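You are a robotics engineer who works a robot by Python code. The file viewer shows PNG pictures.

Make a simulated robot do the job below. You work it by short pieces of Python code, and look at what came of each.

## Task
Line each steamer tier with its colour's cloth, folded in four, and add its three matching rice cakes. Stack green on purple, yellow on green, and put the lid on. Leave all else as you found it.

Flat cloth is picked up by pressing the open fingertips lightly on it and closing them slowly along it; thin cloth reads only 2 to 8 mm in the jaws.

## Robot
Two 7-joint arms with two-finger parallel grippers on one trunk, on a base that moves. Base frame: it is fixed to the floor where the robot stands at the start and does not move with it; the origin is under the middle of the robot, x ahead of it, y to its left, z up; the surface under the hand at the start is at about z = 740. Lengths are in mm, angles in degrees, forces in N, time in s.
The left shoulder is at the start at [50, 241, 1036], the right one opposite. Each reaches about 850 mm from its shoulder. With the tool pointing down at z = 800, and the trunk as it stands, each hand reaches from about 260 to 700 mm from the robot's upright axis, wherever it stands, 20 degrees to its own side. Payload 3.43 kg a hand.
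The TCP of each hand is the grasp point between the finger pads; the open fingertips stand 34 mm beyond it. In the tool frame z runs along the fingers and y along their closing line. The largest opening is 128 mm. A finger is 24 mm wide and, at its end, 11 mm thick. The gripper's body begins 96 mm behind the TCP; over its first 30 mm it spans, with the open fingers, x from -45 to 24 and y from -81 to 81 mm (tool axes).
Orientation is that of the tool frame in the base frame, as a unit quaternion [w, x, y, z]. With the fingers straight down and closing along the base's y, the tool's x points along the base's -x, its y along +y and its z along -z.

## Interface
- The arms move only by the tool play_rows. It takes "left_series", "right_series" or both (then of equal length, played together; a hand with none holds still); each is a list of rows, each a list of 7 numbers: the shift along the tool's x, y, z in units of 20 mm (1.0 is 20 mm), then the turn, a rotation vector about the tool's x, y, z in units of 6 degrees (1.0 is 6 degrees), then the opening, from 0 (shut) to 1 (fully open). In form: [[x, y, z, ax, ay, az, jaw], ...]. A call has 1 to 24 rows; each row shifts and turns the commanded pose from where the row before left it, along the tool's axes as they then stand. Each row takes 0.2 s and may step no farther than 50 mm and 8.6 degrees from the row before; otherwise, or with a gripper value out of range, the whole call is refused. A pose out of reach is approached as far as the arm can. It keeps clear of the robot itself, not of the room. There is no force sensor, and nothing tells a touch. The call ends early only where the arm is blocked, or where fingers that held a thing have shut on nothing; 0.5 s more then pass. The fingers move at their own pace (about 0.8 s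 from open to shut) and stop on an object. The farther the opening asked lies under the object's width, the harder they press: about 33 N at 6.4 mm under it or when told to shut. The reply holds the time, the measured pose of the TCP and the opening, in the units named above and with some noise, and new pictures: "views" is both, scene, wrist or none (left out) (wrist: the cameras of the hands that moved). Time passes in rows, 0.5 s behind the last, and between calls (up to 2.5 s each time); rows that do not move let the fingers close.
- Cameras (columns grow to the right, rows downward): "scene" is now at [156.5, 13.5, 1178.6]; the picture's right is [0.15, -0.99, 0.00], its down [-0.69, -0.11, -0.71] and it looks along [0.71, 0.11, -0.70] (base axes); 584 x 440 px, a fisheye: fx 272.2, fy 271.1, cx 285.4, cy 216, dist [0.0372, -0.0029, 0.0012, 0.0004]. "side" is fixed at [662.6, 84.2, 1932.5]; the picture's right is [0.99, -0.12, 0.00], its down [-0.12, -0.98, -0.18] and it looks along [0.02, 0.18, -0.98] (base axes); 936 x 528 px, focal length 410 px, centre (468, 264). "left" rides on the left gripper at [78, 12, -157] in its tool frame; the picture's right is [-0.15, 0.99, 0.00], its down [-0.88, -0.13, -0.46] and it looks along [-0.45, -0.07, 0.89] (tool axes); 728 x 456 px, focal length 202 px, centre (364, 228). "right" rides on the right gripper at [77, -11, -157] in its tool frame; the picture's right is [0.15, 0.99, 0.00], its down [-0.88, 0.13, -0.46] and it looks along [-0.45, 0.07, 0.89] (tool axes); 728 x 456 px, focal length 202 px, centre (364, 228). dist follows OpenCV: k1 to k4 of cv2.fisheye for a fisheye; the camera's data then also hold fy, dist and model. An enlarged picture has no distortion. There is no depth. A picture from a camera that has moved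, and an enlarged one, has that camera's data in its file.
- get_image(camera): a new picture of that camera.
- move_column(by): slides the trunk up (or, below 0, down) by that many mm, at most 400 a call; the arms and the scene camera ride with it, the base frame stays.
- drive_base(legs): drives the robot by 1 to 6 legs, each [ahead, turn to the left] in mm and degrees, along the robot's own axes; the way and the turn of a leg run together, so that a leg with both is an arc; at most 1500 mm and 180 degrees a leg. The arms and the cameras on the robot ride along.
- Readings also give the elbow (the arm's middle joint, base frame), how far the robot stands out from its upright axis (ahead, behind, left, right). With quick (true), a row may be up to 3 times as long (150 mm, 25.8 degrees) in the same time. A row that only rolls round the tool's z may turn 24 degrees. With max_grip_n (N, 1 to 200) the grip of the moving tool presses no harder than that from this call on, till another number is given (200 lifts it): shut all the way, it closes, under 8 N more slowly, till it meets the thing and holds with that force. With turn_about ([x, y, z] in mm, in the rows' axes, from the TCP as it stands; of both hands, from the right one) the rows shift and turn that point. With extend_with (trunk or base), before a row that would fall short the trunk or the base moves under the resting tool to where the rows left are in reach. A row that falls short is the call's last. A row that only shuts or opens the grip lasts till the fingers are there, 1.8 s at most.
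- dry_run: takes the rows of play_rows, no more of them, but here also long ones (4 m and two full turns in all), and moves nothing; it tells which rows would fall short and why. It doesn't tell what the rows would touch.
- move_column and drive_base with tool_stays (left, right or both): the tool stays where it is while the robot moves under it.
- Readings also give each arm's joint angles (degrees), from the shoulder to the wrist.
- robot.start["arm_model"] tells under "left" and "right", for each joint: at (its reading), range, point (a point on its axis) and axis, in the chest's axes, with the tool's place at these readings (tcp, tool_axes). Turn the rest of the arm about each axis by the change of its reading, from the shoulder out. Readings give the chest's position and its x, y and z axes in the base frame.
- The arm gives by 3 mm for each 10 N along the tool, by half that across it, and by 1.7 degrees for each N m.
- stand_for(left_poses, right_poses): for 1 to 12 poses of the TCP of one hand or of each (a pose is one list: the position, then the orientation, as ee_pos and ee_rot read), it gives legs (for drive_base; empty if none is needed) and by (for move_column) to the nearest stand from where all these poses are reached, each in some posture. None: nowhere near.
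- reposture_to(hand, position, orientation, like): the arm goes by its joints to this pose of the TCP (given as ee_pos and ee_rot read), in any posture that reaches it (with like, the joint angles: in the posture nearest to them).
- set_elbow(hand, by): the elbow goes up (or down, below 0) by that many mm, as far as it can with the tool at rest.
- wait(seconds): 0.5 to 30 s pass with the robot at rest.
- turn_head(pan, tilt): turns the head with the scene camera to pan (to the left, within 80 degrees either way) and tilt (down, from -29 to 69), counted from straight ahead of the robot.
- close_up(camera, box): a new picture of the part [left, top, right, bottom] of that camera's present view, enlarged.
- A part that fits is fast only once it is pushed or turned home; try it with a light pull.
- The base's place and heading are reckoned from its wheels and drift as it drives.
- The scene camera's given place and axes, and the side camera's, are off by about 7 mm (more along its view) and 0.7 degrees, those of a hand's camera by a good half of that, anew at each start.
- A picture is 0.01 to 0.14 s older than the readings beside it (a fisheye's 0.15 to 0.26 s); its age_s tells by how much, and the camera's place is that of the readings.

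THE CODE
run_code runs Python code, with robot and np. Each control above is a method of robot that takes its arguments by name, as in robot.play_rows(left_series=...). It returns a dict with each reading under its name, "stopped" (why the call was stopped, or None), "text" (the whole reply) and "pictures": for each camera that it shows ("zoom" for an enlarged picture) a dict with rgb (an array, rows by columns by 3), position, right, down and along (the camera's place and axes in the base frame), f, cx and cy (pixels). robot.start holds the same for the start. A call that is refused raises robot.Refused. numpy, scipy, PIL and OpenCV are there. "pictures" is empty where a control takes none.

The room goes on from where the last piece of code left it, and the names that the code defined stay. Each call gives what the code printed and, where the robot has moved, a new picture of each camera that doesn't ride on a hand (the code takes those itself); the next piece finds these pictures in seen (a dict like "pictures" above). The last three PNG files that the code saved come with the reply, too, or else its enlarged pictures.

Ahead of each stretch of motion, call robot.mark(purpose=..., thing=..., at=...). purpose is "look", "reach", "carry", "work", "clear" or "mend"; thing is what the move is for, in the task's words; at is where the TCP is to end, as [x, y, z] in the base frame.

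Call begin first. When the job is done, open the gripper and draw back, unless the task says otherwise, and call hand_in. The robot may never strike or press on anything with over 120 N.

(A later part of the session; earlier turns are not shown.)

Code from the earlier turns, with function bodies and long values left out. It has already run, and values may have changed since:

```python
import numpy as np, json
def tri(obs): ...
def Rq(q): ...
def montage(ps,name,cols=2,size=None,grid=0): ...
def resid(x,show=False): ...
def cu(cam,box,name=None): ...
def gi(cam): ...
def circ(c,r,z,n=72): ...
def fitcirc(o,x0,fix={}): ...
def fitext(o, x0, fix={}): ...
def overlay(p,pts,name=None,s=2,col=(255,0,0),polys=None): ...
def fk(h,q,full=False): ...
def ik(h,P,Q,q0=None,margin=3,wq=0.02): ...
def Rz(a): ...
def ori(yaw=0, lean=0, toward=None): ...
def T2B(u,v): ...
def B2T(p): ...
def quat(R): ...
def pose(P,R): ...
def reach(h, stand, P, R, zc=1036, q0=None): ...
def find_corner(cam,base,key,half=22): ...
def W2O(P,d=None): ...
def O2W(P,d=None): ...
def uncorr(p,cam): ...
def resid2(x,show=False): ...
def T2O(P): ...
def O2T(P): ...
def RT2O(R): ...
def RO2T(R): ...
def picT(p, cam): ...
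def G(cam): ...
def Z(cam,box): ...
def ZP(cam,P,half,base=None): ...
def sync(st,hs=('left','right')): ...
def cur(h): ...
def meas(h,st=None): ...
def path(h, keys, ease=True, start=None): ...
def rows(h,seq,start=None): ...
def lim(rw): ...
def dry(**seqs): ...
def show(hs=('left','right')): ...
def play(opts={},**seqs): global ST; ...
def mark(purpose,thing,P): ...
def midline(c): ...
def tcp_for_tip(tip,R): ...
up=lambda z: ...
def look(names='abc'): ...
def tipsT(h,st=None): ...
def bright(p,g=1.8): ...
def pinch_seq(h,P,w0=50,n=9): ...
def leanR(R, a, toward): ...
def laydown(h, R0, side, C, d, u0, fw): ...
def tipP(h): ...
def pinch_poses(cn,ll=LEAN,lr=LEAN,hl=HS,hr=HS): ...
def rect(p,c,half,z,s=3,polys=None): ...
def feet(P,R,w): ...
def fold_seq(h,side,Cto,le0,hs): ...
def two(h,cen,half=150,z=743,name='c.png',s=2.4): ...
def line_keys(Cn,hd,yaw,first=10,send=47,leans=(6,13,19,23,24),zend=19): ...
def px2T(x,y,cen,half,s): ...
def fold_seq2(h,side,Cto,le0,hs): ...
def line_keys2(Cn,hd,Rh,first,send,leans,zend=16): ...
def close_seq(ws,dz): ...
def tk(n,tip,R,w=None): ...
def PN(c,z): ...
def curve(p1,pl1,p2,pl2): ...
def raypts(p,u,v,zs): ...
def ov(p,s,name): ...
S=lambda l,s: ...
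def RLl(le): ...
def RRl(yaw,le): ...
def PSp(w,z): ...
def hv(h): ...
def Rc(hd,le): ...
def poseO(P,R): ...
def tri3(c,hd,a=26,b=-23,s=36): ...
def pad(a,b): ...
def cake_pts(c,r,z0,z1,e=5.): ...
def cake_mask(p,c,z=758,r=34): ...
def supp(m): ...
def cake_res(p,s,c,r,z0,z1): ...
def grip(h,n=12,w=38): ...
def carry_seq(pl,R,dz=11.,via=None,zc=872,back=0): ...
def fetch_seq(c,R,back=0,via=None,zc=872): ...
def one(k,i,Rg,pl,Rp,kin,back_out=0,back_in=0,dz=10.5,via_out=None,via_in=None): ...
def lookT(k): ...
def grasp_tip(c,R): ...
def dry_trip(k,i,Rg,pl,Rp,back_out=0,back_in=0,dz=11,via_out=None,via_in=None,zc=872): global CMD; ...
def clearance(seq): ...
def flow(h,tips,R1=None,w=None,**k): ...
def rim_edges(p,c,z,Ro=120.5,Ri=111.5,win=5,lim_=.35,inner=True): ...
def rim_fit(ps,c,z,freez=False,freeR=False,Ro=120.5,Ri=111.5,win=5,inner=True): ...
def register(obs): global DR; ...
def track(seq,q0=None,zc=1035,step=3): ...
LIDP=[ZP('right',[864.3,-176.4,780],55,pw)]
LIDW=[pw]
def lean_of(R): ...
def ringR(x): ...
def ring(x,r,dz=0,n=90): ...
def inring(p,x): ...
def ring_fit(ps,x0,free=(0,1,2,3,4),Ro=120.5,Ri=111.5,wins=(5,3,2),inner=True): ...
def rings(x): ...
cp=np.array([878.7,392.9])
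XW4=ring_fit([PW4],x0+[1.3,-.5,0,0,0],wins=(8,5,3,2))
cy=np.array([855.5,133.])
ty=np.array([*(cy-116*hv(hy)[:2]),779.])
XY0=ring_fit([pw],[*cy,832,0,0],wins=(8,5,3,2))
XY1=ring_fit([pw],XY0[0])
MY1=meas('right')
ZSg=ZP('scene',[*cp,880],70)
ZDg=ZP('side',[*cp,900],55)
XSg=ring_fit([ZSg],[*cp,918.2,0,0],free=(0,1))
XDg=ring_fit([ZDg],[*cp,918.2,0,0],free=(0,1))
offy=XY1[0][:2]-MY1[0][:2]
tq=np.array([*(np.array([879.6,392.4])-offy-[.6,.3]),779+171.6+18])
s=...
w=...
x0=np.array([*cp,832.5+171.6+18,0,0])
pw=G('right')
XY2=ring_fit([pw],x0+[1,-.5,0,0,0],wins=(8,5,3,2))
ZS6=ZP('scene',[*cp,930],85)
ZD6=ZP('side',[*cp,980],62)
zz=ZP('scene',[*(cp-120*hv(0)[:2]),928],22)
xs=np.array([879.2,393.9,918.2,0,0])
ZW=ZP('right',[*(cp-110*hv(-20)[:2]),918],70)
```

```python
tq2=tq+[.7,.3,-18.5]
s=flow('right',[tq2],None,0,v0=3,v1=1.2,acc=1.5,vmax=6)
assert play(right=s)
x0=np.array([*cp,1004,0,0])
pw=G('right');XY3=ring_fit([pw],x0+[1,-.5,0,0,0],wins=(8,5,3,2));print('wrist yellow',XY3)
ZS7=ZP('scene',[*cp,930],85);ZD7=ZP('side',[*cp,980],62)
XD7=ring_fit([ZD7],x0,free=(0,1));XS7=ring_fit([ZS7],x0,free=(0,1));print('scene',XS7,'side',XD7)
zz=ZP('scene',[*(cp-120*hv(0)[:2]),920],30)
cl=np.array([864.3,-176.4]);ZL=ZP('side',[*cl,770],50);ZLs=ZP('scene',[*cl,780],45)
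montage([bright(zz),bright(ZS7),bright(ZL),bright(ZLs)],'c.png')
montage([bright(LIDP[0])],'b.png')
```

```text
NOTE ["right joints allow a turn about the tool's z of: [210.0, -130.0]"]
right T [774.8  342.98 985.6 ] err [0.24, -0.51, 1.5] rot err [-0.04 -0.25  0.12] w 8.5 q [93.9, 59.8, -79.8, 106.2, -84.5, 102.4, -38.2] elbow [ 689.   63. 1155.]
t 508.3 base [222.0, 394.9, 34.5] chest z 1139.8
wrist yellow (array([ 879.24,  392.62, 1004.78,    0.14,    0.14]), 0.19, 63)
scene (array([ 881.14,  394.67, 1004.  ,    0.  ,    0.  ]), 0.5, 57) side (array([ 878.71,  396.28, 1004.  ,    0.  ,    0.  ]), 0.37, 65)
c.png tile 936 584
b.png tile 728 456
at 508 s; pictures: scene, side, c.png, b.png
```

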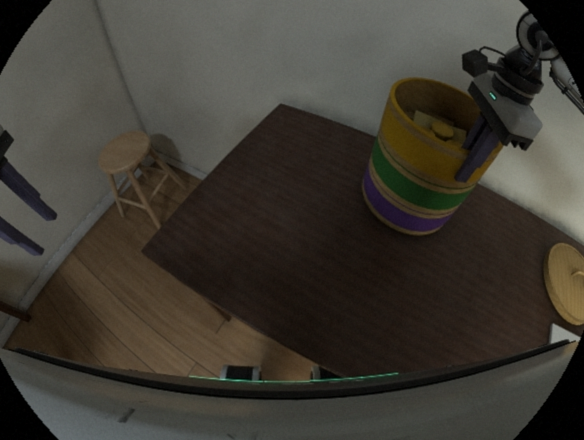

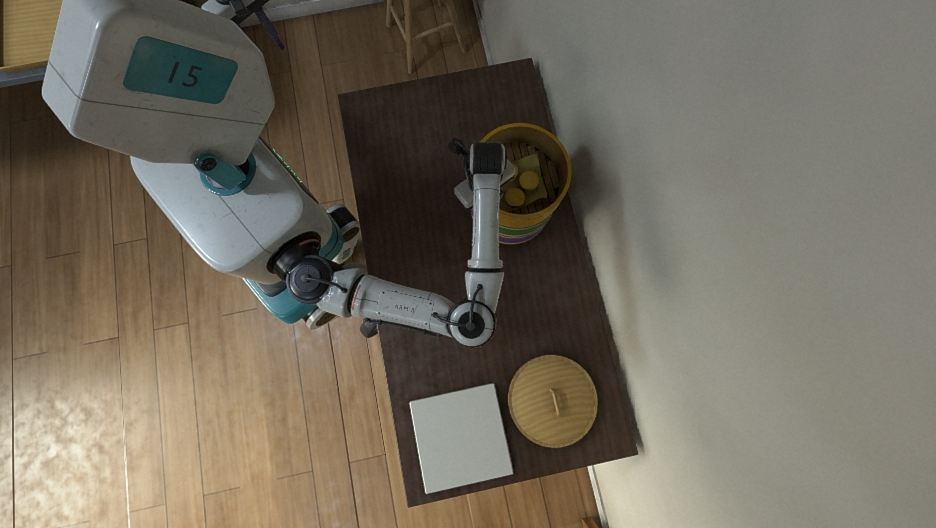

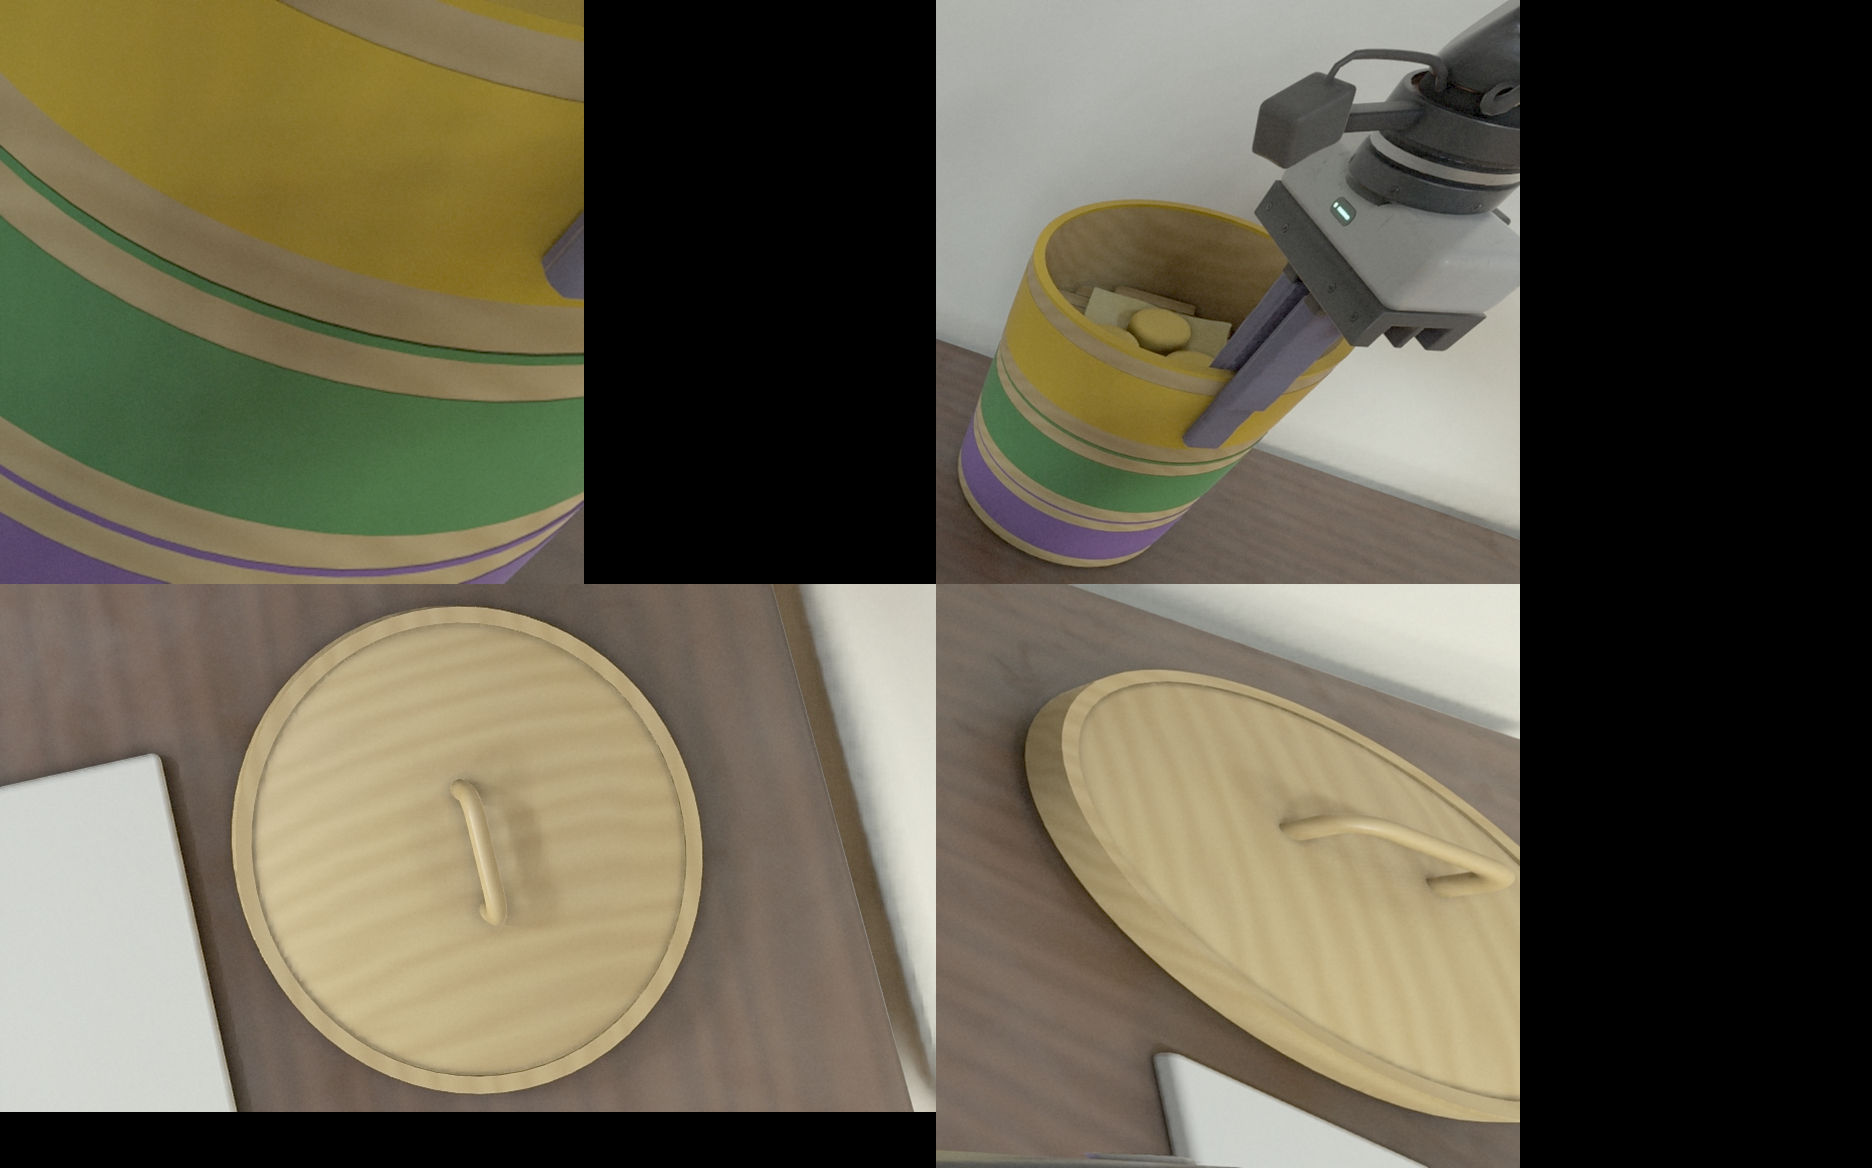

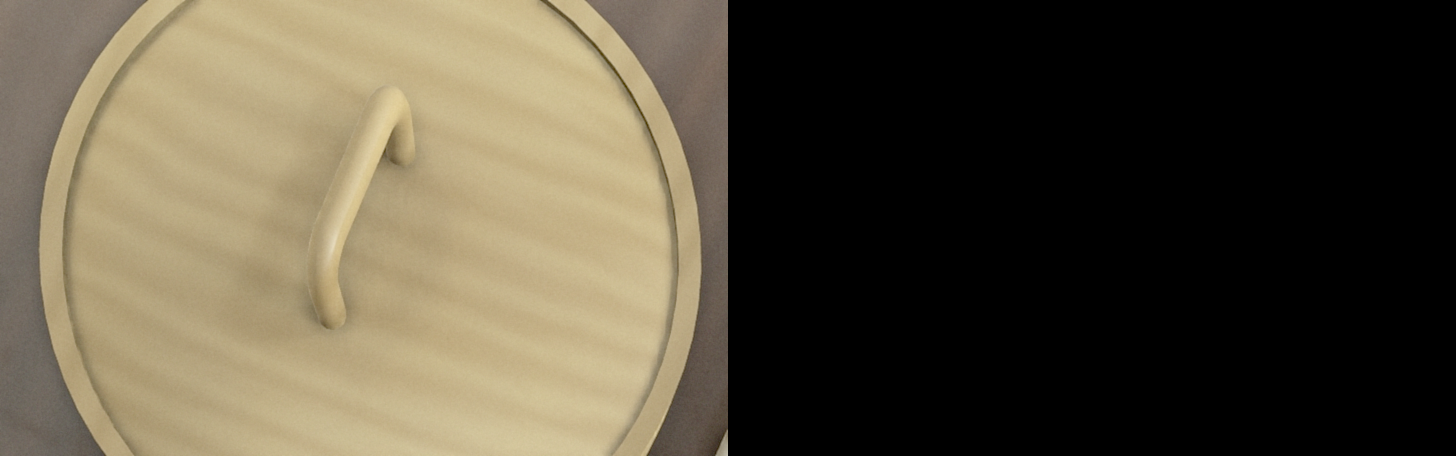

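```python
print('feet',tri([(ZL,460,206),(ZLs,351,244),(LIDP[0],333,319)]),tri([(ZL,490,329),(ZLs,499,302),(LIDP[0],401,158)]))
print('top',tri([(ZL,474,218),(ZLs,425,240),(LIDP[0],325,248)]),tri([(ZL,497,326),(ZLs,566,293),(LIDP[0],388,101)]))
print('side',ring_fit([ZL],[*cl,766,0,0],free=(0,1),inner=False),'wrist',ring_fit([LIDW[0]],[*cl,766,0,0],free=(0,1),inner=False),'all',ring_fit([ZL,LIDP[0],ZLs],[*cl,766,0,0],free=(0,1,2)))
hb=[np.array([[864.3,-176.4+a,z] for a,z in [(31,764),(30,790),(24,801),(-24,801),(-30,790),(-31,764)]])]
xl=np.array([*cl,766,0,0])
montage([overlay(dict(p,rgb=bright(p)),None,s=1,polys=hb+rings(xl)+[ring(xl,120.5,-19)]) for p in (ZL,ZLs,LIDP[0])],'c.png')
```

```text
feet (array([ 864.49, -145.44,  779.23]), [np.float64(1.4817001863739003), np.float64(1.3694910637383249), np.float64(2.4214236974286387)]) (array([ 864.89, -207.13,  778.12]), [np.float64(1.543821305555592), np.float64(1.5737684186762637), np.float64(2.86921306280059)])
top (array([ 865.04, -151.25,  802.93]), [np.float64(1.8853823194050385), np.float64(0.4453020390796524), np.float64(1.4440014045387197)]) (array([ 863.6 , -202.57,  804.36]), [np.float64(1.3730904081682662), np.float64(1.5717295430218816), np.float64(1.2651717541646674)])
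side (array([ 865.46, -176.45,  766.  ,    0.  ,    0.  ]), 0.01, 51) wrist (array([ 862.73, -174.7 ,  766.  ,    0.  ,    0.  ]), 0.2, 50) all (array([ 864.65, -176.2 ,  766.08,    0.  ,    0.  ]), 0.43, 145)
c.png tile 936 584
at 508 s; pictures: c.png
```

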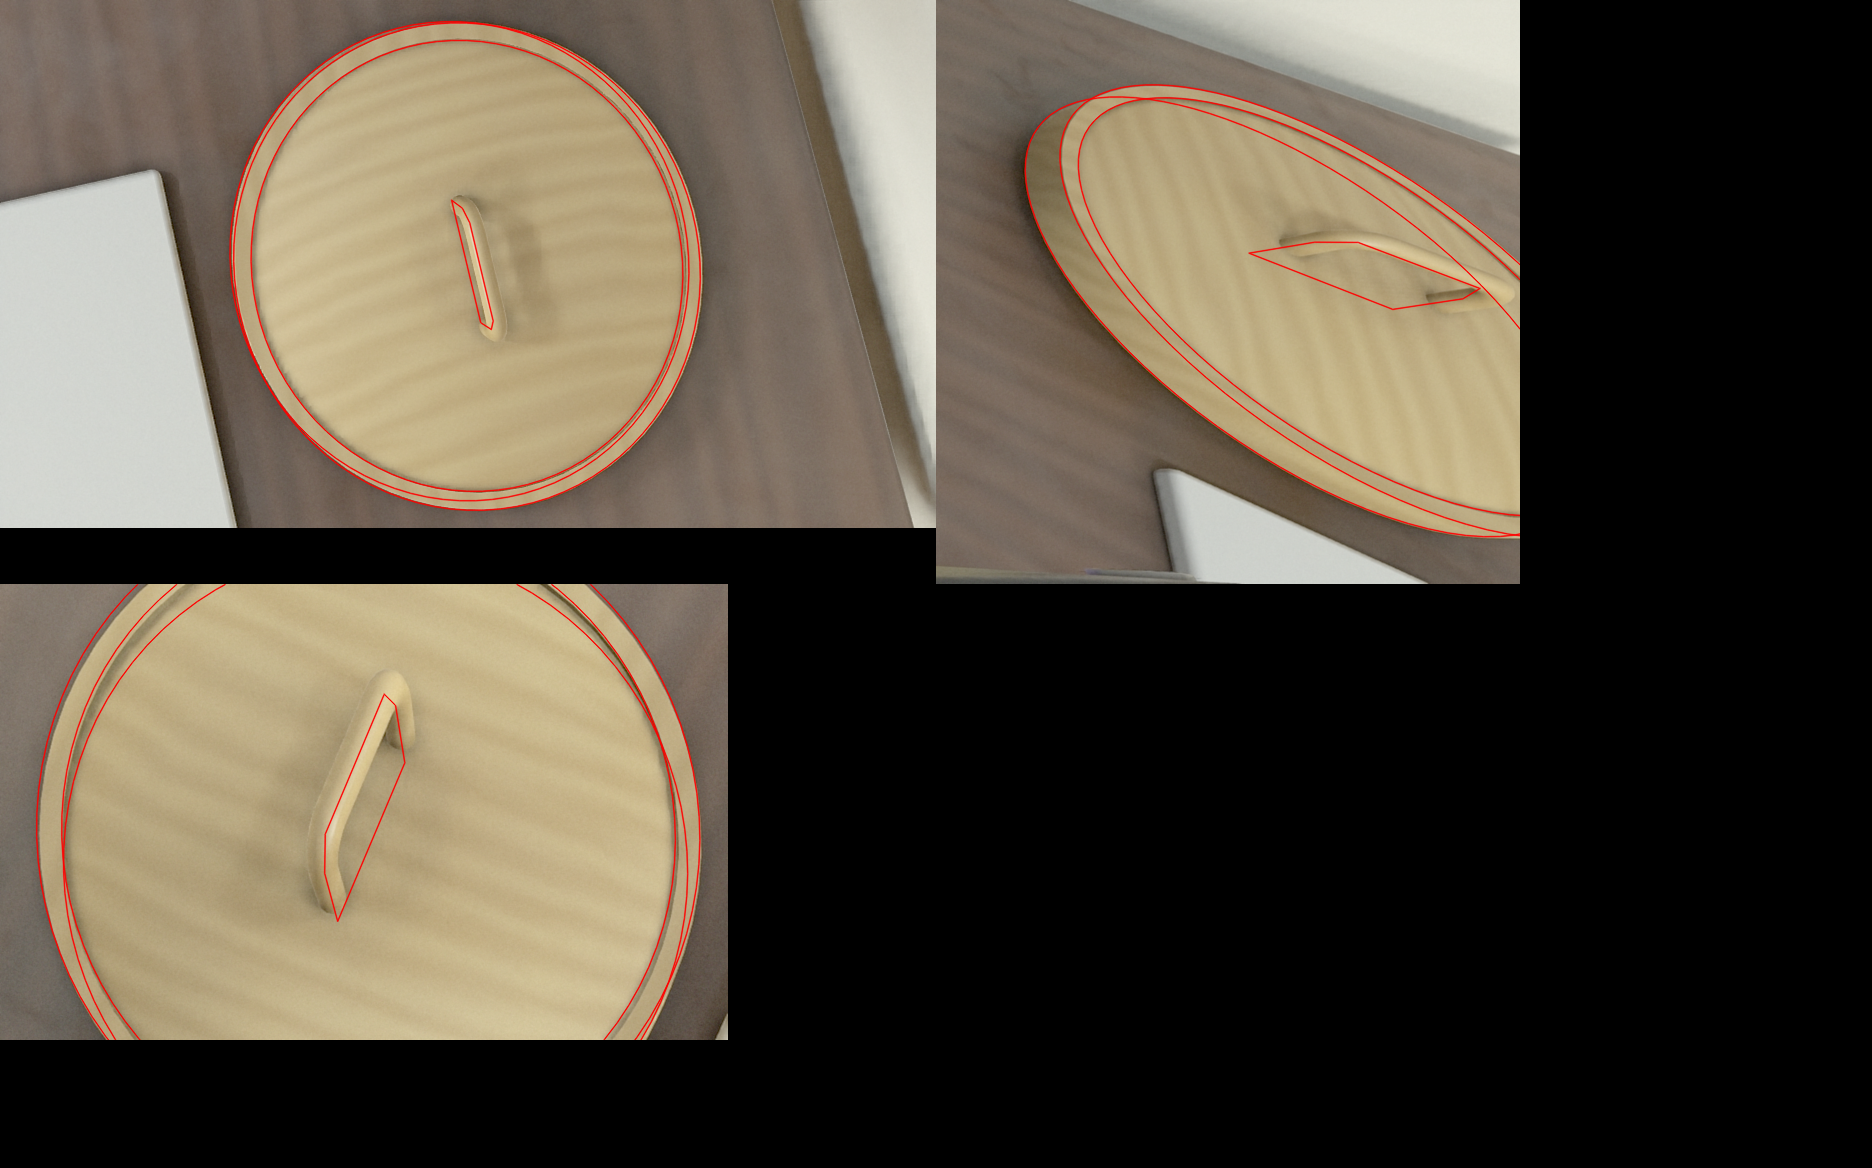

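```python
cl=np.array([864.4,-176.2]);Rl=Rc(90,0);tl=np.array([*cl,789.])
P,R0,_=cur('right');t0=P+34*R0[:,2];rel=[(P,R0,34)]
s=flow('right',[t0+up(1045-t0[2]),t0+[15,-130,1035-t0[2]],tl+up(95)+[-2,8,0],tl],Rl,40,start=rel[-1],rad=[32,60,60],v1=2.5,rot=(.25,.75),wspan=(.4,.7))
for p,R,w in s:
    t=p+34*R[:,2];print(t.round(),round(np.linalg.norm(t[:2]-cp)))
q=track(s,zc=1140);r=dry(right=s)
tz=np.array([879.4,392.6,789+257.3+18])
s2=flow('right',[tl+up(120)+[0,25,0],np.array([874,105,tz[2]+12]),tz+up(12),tz],None,0,start=(s[-1][0],Rl,0),v0=3,v1=2.5,acc=6,vmax=38,rad=[70,60,25])
for p,R,w in s2:
    t=p+34*R[:,2];print(t.round(),'gap',round(np.linalg.norm(t[:2]-cp)-242),'foot over rim',round(t[2]-49-1004.3))
q=track(s2,q,zc=1140)
full=s+s2;r=dry(right=full)
```

```text
[775. 343. 960.] 115
[775. 343. 978.] 115
[ 775.  343. 1004.] 115
[ 775.  340. 1026.] 116
[ 777.  323. 1037.] 123
[ 780.  294. 1041.] 139
[ 785.  256. 1038.] 166
[ 791.  212. 1030.] 201
[ 798.  168. 1017.] 239
[ 806.  126. 1000.] 277
[814.  84. 984.] 316
[822.  41. 967.] 356
[831.  -1. 950.] 397
[839. -43. 933.] 438
[847. -85. 915.] 479
[ 854. -124.  892.] 518
[ 860. -155.  865.] 549
[ 863. -171.  836.] 564
[ 864. -174.  812.] 567
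[ 864. -176.  796.] 569
[ 864. -176.  789.] 569
0 [775. 343. 960.] [ 95.  59. -79. 106. -84. 103. -38.] 0.0 401
3 [ 775.  340. 1026.] [102.  57. -76. 101. -79. 112. -38.] 0.0 420
6 [ 785.  256. 1038.] [113.  70. -87. 102. -76. 112. -46.] 0.0 414
9 [ 806.  126. 1000.] [122.  87. -99. 100. -84. 112. -60.] 0.0 423
12 [831.  -1. 950.] [ 119.   97. -101.   86.  -95.  108.  -77.] 0.0 473
15 [ 854. -124.  892.] [ 115.   95. -107.   59.  -96.   96.  -97.] 0.0 551
18 [ 864. -174.  812.] [  99.   86. -119.   37.  -73.   78. -112.] 0.0 592
20 [ 864. -176.  789.] [  92.   84. -122.   33.  -64.   74. -114.] 0.0 596
right 21 rows, max step (np.float64(46.2), np.float64(2.9))
every row is in reach
[ 864. -175.  795.] gap 326 foot over rim -259
[ 864. -173.  806.] gap 324 foot over rim -248
[ 864. -169.  822.] gap 320 foot over rim -231
[ 864. -165.  844.] gap 316 foot over rim -209
[ 865. -154.  870.] gap 306 foot over rim -183
[ 865. -136.  898.] gap 287 foot over rim -156
[ 866. -111.  925.] gap 262 foot over rim -129
[867. -84. 949.] gap 235 foot over rim -104
[868. -55. 971.] gap 206 foot over rim -82
[869. -24. 992.] gap 175 foot over rim -62
[ 870.    6. 1012.] gap 145 foot over rim -41
[ 871.   37. 1032.] gap 114 foot over rim -21
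[ 873.   68. 1051.] gap 83 foot over rim -2
[ 874.  101. 1066.] gap 50 foot over rim 13
[ 875.  137. 1074.] gap 14 foot over rim 21
[ 875.  173. 1076.] gap -22 foot over rim 23
[ 876.  210. 1076.] gap -59 foot over rim 23
[ 877.  247. 1076.] gap -96 foot over rim 23
[ 877.  283. 1076.] gap -132 foot over rim 23
[ 878.  316. 1076.] gap -165 foot over rim 23
[ 878.  344. 1076.] gap -193 foot over rim 23
[ 879.  366. 1075.] gap -215 foot over rim 22
[ 879.  382. 1073.] gap -231 foot over rim 20
[ 879.  391. 1069.] gap -240 foot over rim 16
[ 879.  393. 1064.] gap -241 foot over rim 11
0 [ 864. -175.  795.] [  94.   85. -121.   35.  -67.   75. -113.] 0.0 594
3 [ 864. -165.  844.] [ 105.   89. -113.   42.  -84.   85. -108.] 0.0 584
6 [ 866. -111.  925.] [ 115.   92. -102.   57.  -98.  101.  -96.] 0.0 555
9 [869. -24. 992.] [120.  88. -97.  69. -97. 111. -80.] 0.0 525
12 [ 873.   68. 1051.] [ 145.   76. -124.   73.  -84.  112.  -66.] 0.0 514
15 [ 875.  173. 1076.] [ 139.   64. -122.   75.  -74.  108.  -53.] 0.0 509
18 [ 877.  283. 1076.] [ 132.   51. -119.   72.  -67.  102.  -43.] 0.0 517
21 [ 879.  366. 1075.] [ 127.   39. -117.   65.  -64.  100.  -39.] 0.0 537
24 [ 879.  393. 1064.] [ 125.   35. -117.   62.  -63.   98.  -38.] 0.0 542
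right 24 rows, max step (np.float64(92.4), np.float64(5.8))
every row is in reach
at 508 s; pictures: scene, side
```

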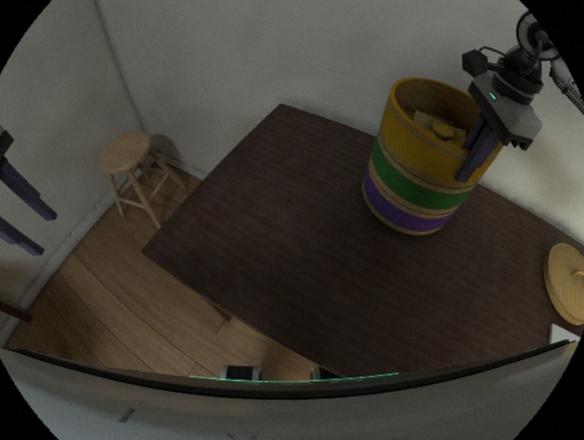

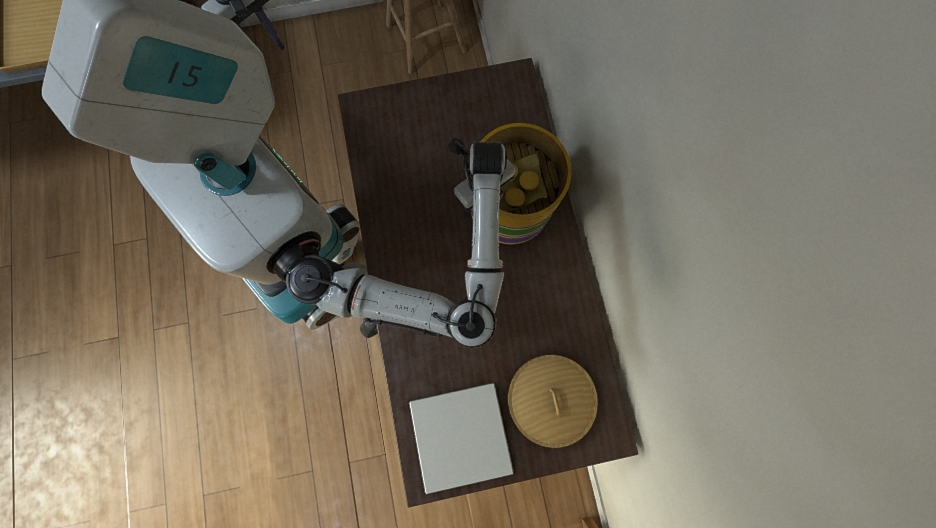

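```python
mark('clear','yellow steamer tier',P);assert play(right=rel)
mark('reach','lid',s[-1][0]);assert play(right=s)
pw=G('right');XL0=ring_fit([pw],[*cl,766,0,0],free=(0,1),wins=(6,4,3));print('wrist lid',XL0)
ZDt=ZP('side',[*cp,990],62);ZSt=ZP('scene',[*cp,930],85)
XDt=ring_fit([ZDt],[*cp,1004.3,0,0],free=(0,1));XSt=ring_fit([ZSt],[*cp,1004.3,0,0],free=(0,1));print('yellow side',XDt,'scene',XSt)
montage([overlay(pw,None,s=1,polys=rings(XL0[0])),bright(ZP('right',[*cl,795],50)),bright(ZDt),bright(ZSt)],'c.png')
```

```text
NOTE ["right joints allow a turn about the tool's z of: [210.0, -130.0]"]
right T [774.92 343.17 984.5 ] err [0.35, -0.32, 0.4] rot err [-0.07 -0.09  0.12] w 34.6 q [93.8, 59.8, -79.8, 106.1, -84.5, 102.3, -38.3] elbow [ 689.   63. 1155.]
t 509.6 base [222.0, 394.9, 34.5] chest z 1139.7
NOTE ["right joints allow a turn about the tool's z of: [280.0, -50.0]"]
right T [ 866.05 -176.08  823.1 ] err [1.65, 0.12, 0.1] rot err [ 0.16 -0.01  0.06] w 38.6 q [82.9, 83.4, -109.9, 31.8, -66.9, 75.6, -114.9] elbow [ 609.  -38. 1127.]
t 514.5 base [222.0, 394.9, 34.5] chest z 1140.1
wrist lid (array([ 862.56, -176.26,  766.  ,    0.  ,    0.  ]), 0.24, 70)
yellow side (array([ 878.44,  395.97, 1004.3 ,    0.  ,    0.  ]), 0.4, 82) scene (array([ 878.56,  395.08, 1004.3 ,    0.  ,    0.  ]), 0.4, 80)
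c.png tile 936 584
at 514 s; pictures: scene, side, c.png
```

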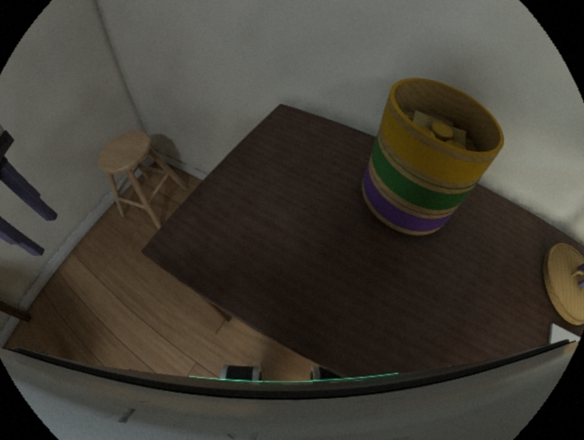

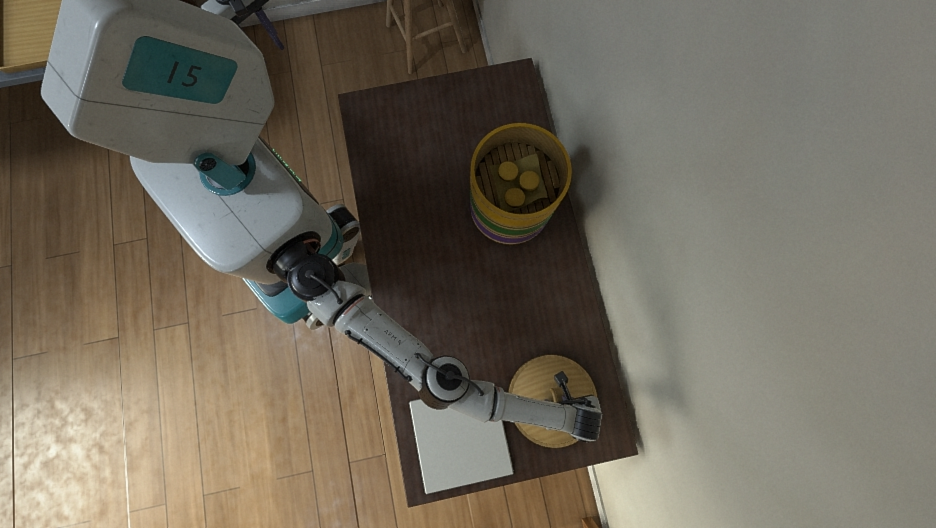

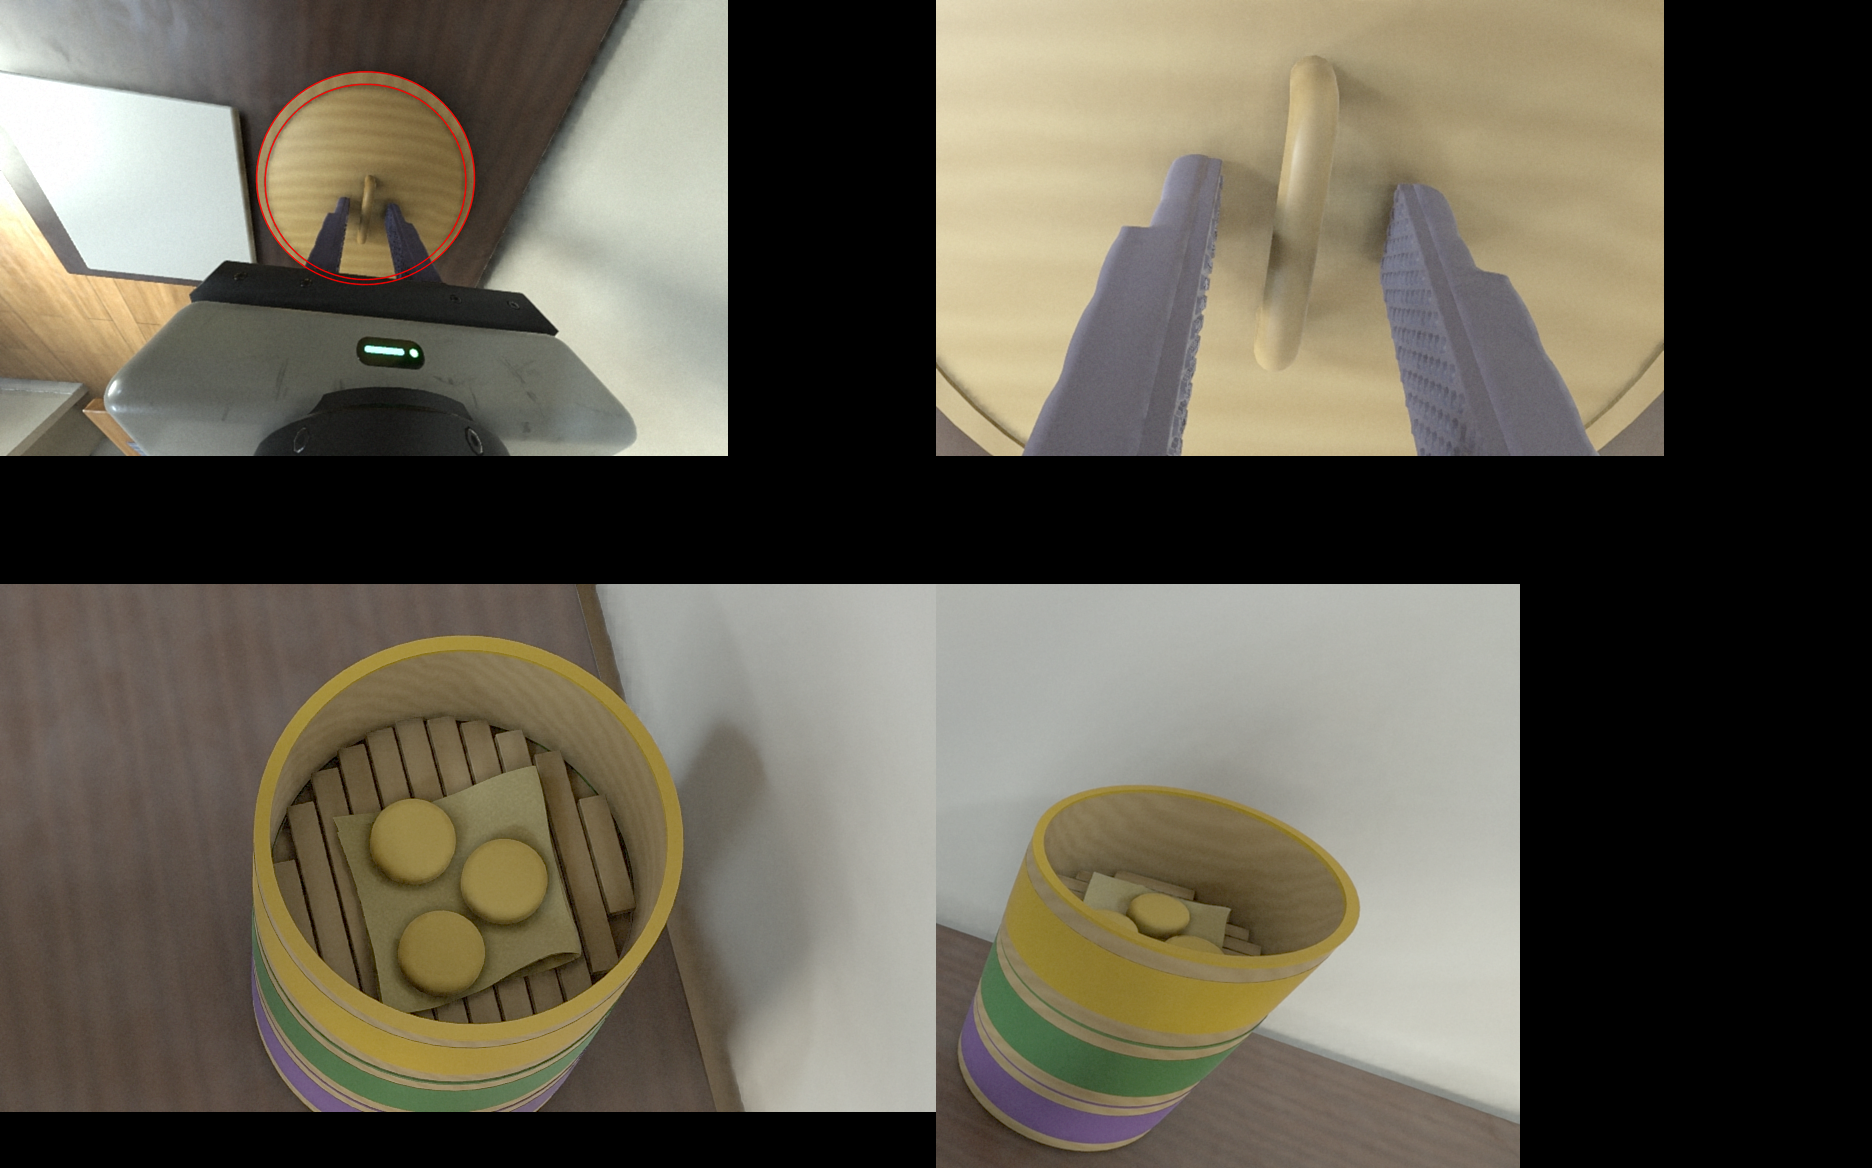

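```python
P,R0,_=cur('right');P2=P+[-2.3,0,0]
assert play(right=[(P2,R0,22),(P2,R0,0)]);w=meas('right')[2];print('w',w);assert 5<w<14
pw=G('right');XL1=ring_fit([pw],XL0[0],free=(0,1),wins=(5,3));ML1=meas('right');offl=XL1[0][:2]-ML1[0][:2];print('wrist lid',XL1,'off',offl,'tilt fit',ring_fit([pw],XL1[0]))
tl2=tl+[-2.3,0,0]
tz=np.array([*(np.array([879.1,392.7])-offl-[.6,0]),789+257.3+18])
s2=flow('right',[tl2+up(120)+[0,25,0],np.array([874,95,tz[2]+14]),tz+up(12),tz],None,0,v0=3,v1=2.5,acc=6,vmax=40,rad=[70,60,25]);print(len(s2))
r=dry(right=s2);assert 'every row' in r['text']
mark('carry','lid',s2[-1][0]+up(-18));assert play(right=s2)
x0=np.array([*cp,766+257.3+18,0,0])
pw=G('right');XL2=ring_fit([pw],x0,wins=(8,5,3,2));print('wrist lid',XL2)
ZS8=ZP('scene',[*cp,960],90);ZD8=ZP('side',[*cp,1010],66)
print('scene',ring_fit([ZS8],x0,free=(0,1),inner=False),'side',ring_fit([ZD8],x0,free=(0,1),inner=False))
zz=ZP('scene',[*(cp-120*hv(0)[:2]),1014],26);xs=np.array([878.6,395.,1004.3,0,0])
montage([overlay(dict(zz,rgb=bright(zz)),None,s=1,polys=[ring(xs,120.5,d,360) for d in (0,10,20,30)]),bright(ZS8),overlay(dict(ZD8,rgb=bright(ZD8)),None,s=1,polys=rings(x0)),overlay(pw,None,s=1,polys=rings(XL2[0]))],'c.png')
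```

```text
NOTE ["right joints allow a turn about the tool's z of: [280.0, -50.0]"]
right T [ 863.46 -177.06  823.2 ] err [1.36, -0.86, 0.2] rot err [ 0.16 -0.01  0.06] w 9.1 q [83.3, 84.3, -109.8, 33.1, -67.6, 75.4, -114.4] elbow [ 604.  -41. 1128.]
t 515.3 base [222.0, 394.9, 34.5] chest z 1140.1
w 9.1
wrist lid (array([ 862.6 , -176.54,  766.  ,    0.  ,    0.  ]), 0.23, 74) off [-0.85  0.52] tilt fit (array([ 862.73, -176.88,  766.72,    0.42,    0.21]), 0.08, 74)
24
right 24 rows, max step (np.float64(39.3), np.float64(0.0))
every row is in reach
NOTE ["right joints allow a turn about the tool's z of: [210.0, -130.0]"]
right T [ 879.65  391.93 1098.4 ] err [0.3, -0.25, 0.1] rot err [0.08 0.08 0.06] w 9.1 q [119.7, 36.8, -106.7, 62.4, -69.8, 102.4, -36.0] elbow [ 693.  167. 1263.]
t 520.5 base [222.0, 394.9, 34.5] chest z 1139.7
wrist lid (array([ 879.03,  392.43, 1041.01,    0.37,    0.67]), 0.02, 73)
scene (array([ 876.98,  395.06, 1041.3 ,    0.  ,    0.  ]), 0.98, 34) side (array([ 879.04,  395.59, 1041.3 ,    0.  ,    0.  ]), 0.0, 35)
c.png tile 936 584
at 521 s; pictures: scene, side, c.png
```

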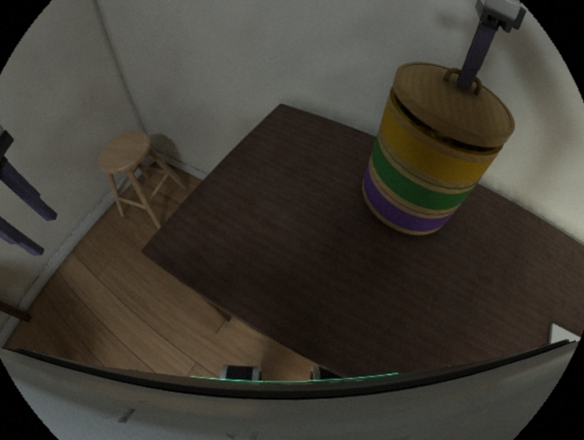

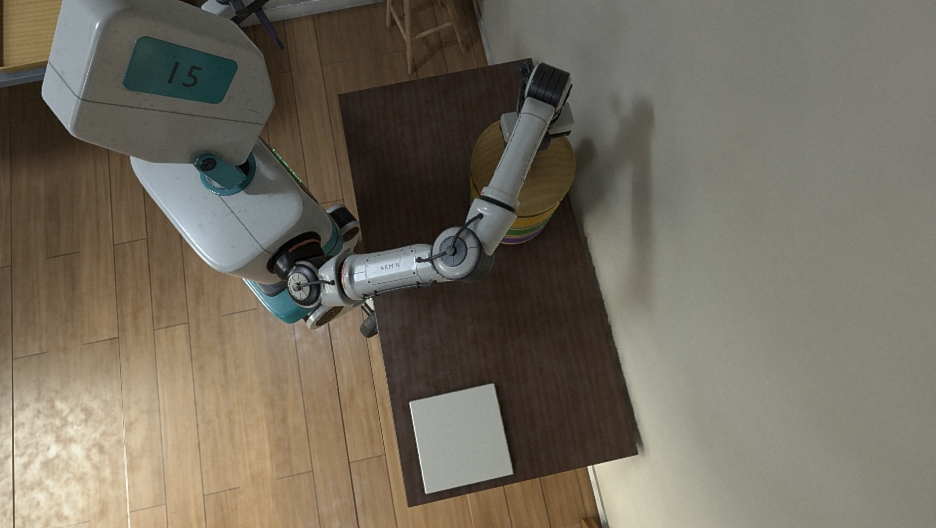

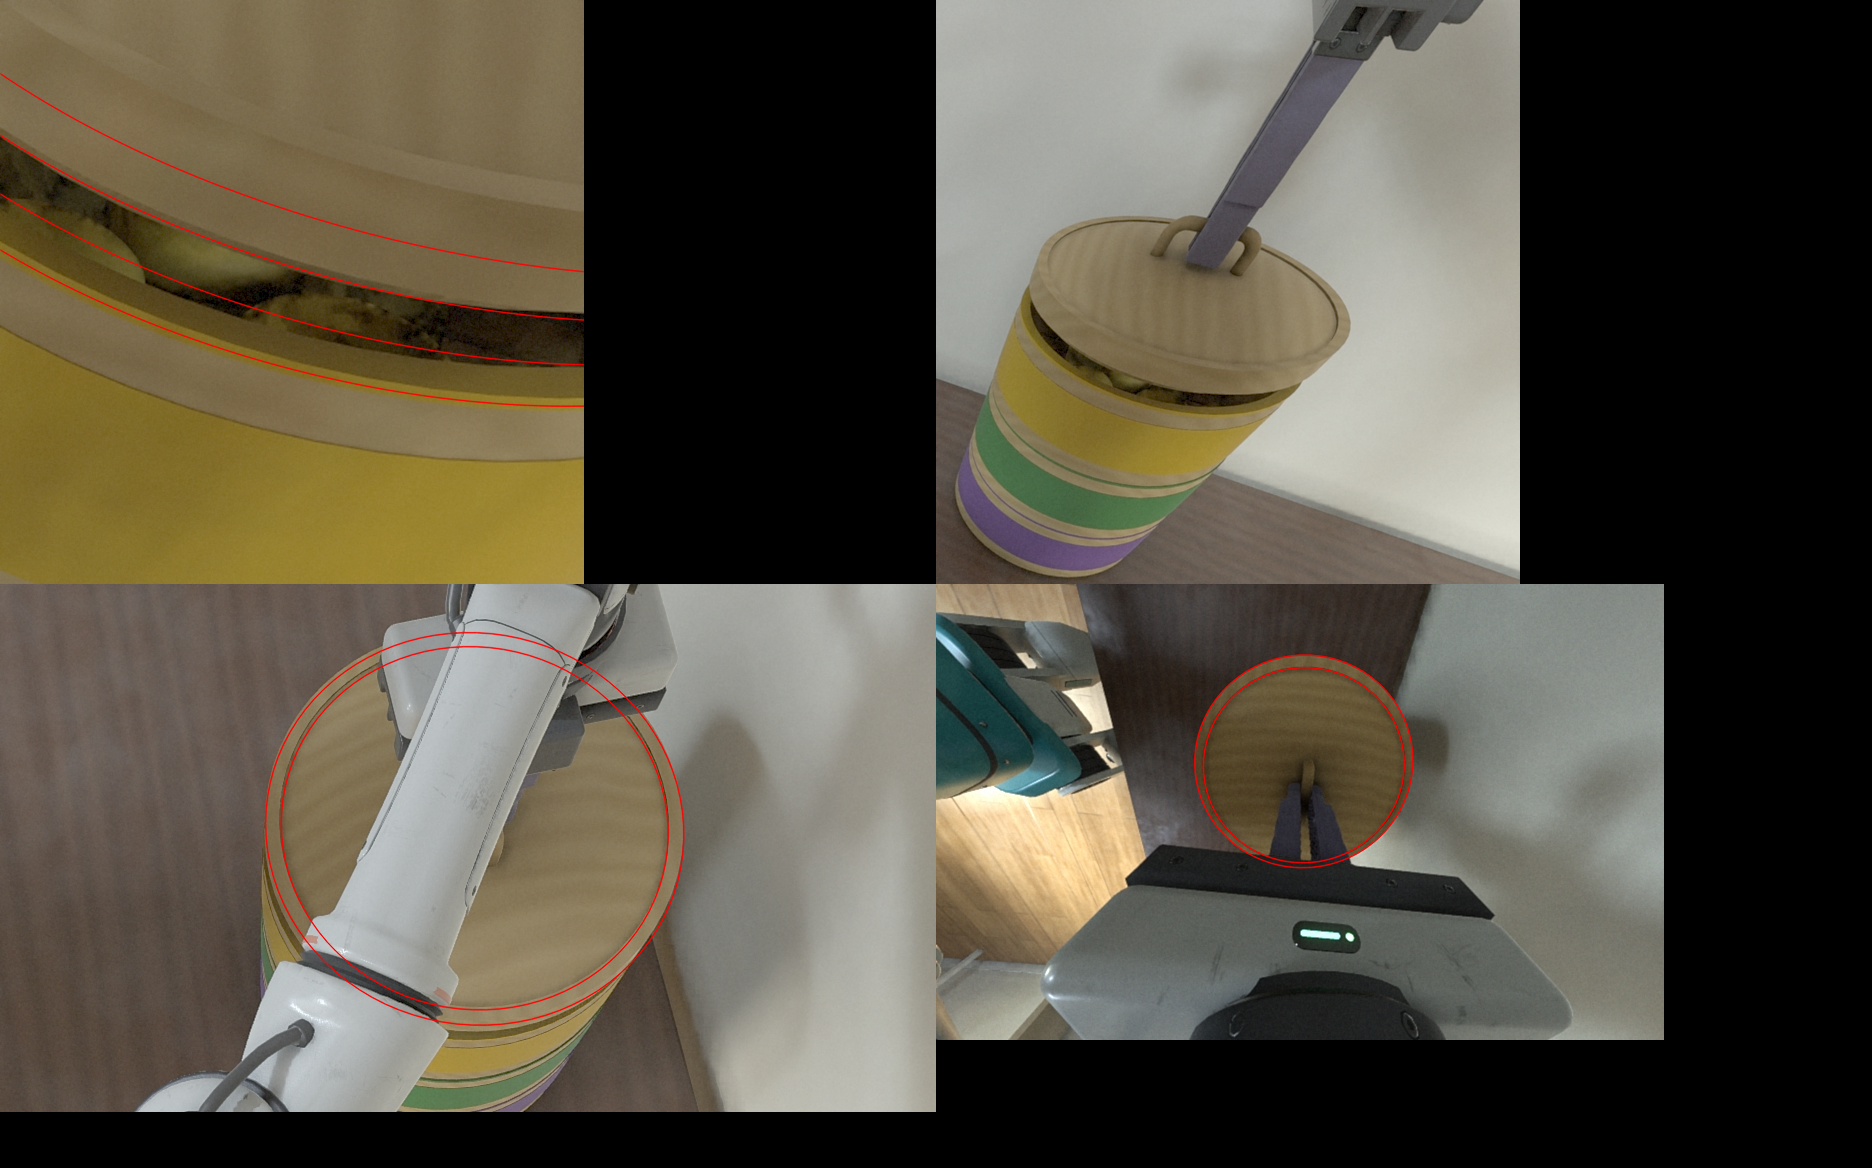

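```python
tz2=tz+[-.2,.4,-19.2]
s=flow('right',[tz2],None,0,v0=3,v1=1.2,acc=1.5,vmax=6)
assert play(right=s)
x0=np.array([*cp,1022.5,0,0])
pw=G('right');XL3=ring_fit([pw],x0,wins=(8,5,3,2));print('wrist lid',XL3)
ZS9=ZP('scene',[*cp,960],90);zz=ZP('scene',[*(cp-110*hv(0)[:2]),1010],45);ZD9=ZP('side',[*cp,1010],66)
print('side',ring_fit([ZD9],x0,free=(0,1),inner=False))
montage([bright(zz),bright(ZS9),bright(ZD9)],'c.png')
```

```text
NOTE ["right joints allow a turn about the tool's z of: [210.0, -140.0]"]
right T [ 879.09  392.38 1081.4 ] err [-0.07, -0.2, 2.3] rot err [0.08 0.08 0.06] w 9.1 q [118.3, 37.9, -106.9, 64.8, -70.4, 100.5, -35.1] elbow [ 696.  162. 1256.]
t 521.8 base [222.0, 394.9, 34.5] chest z 1139.7
wrist lid (array([ 878.24,  393.01, 1024.01,    0.34,    0.34]), 0.17, 74)
side (array([ 879.19,  396.91, 1022.5 ,    0.  ,    0.  ]), 0.21, 37)
c.png tile 936 584
at 522 s; pictures: scene, side, c.png
```

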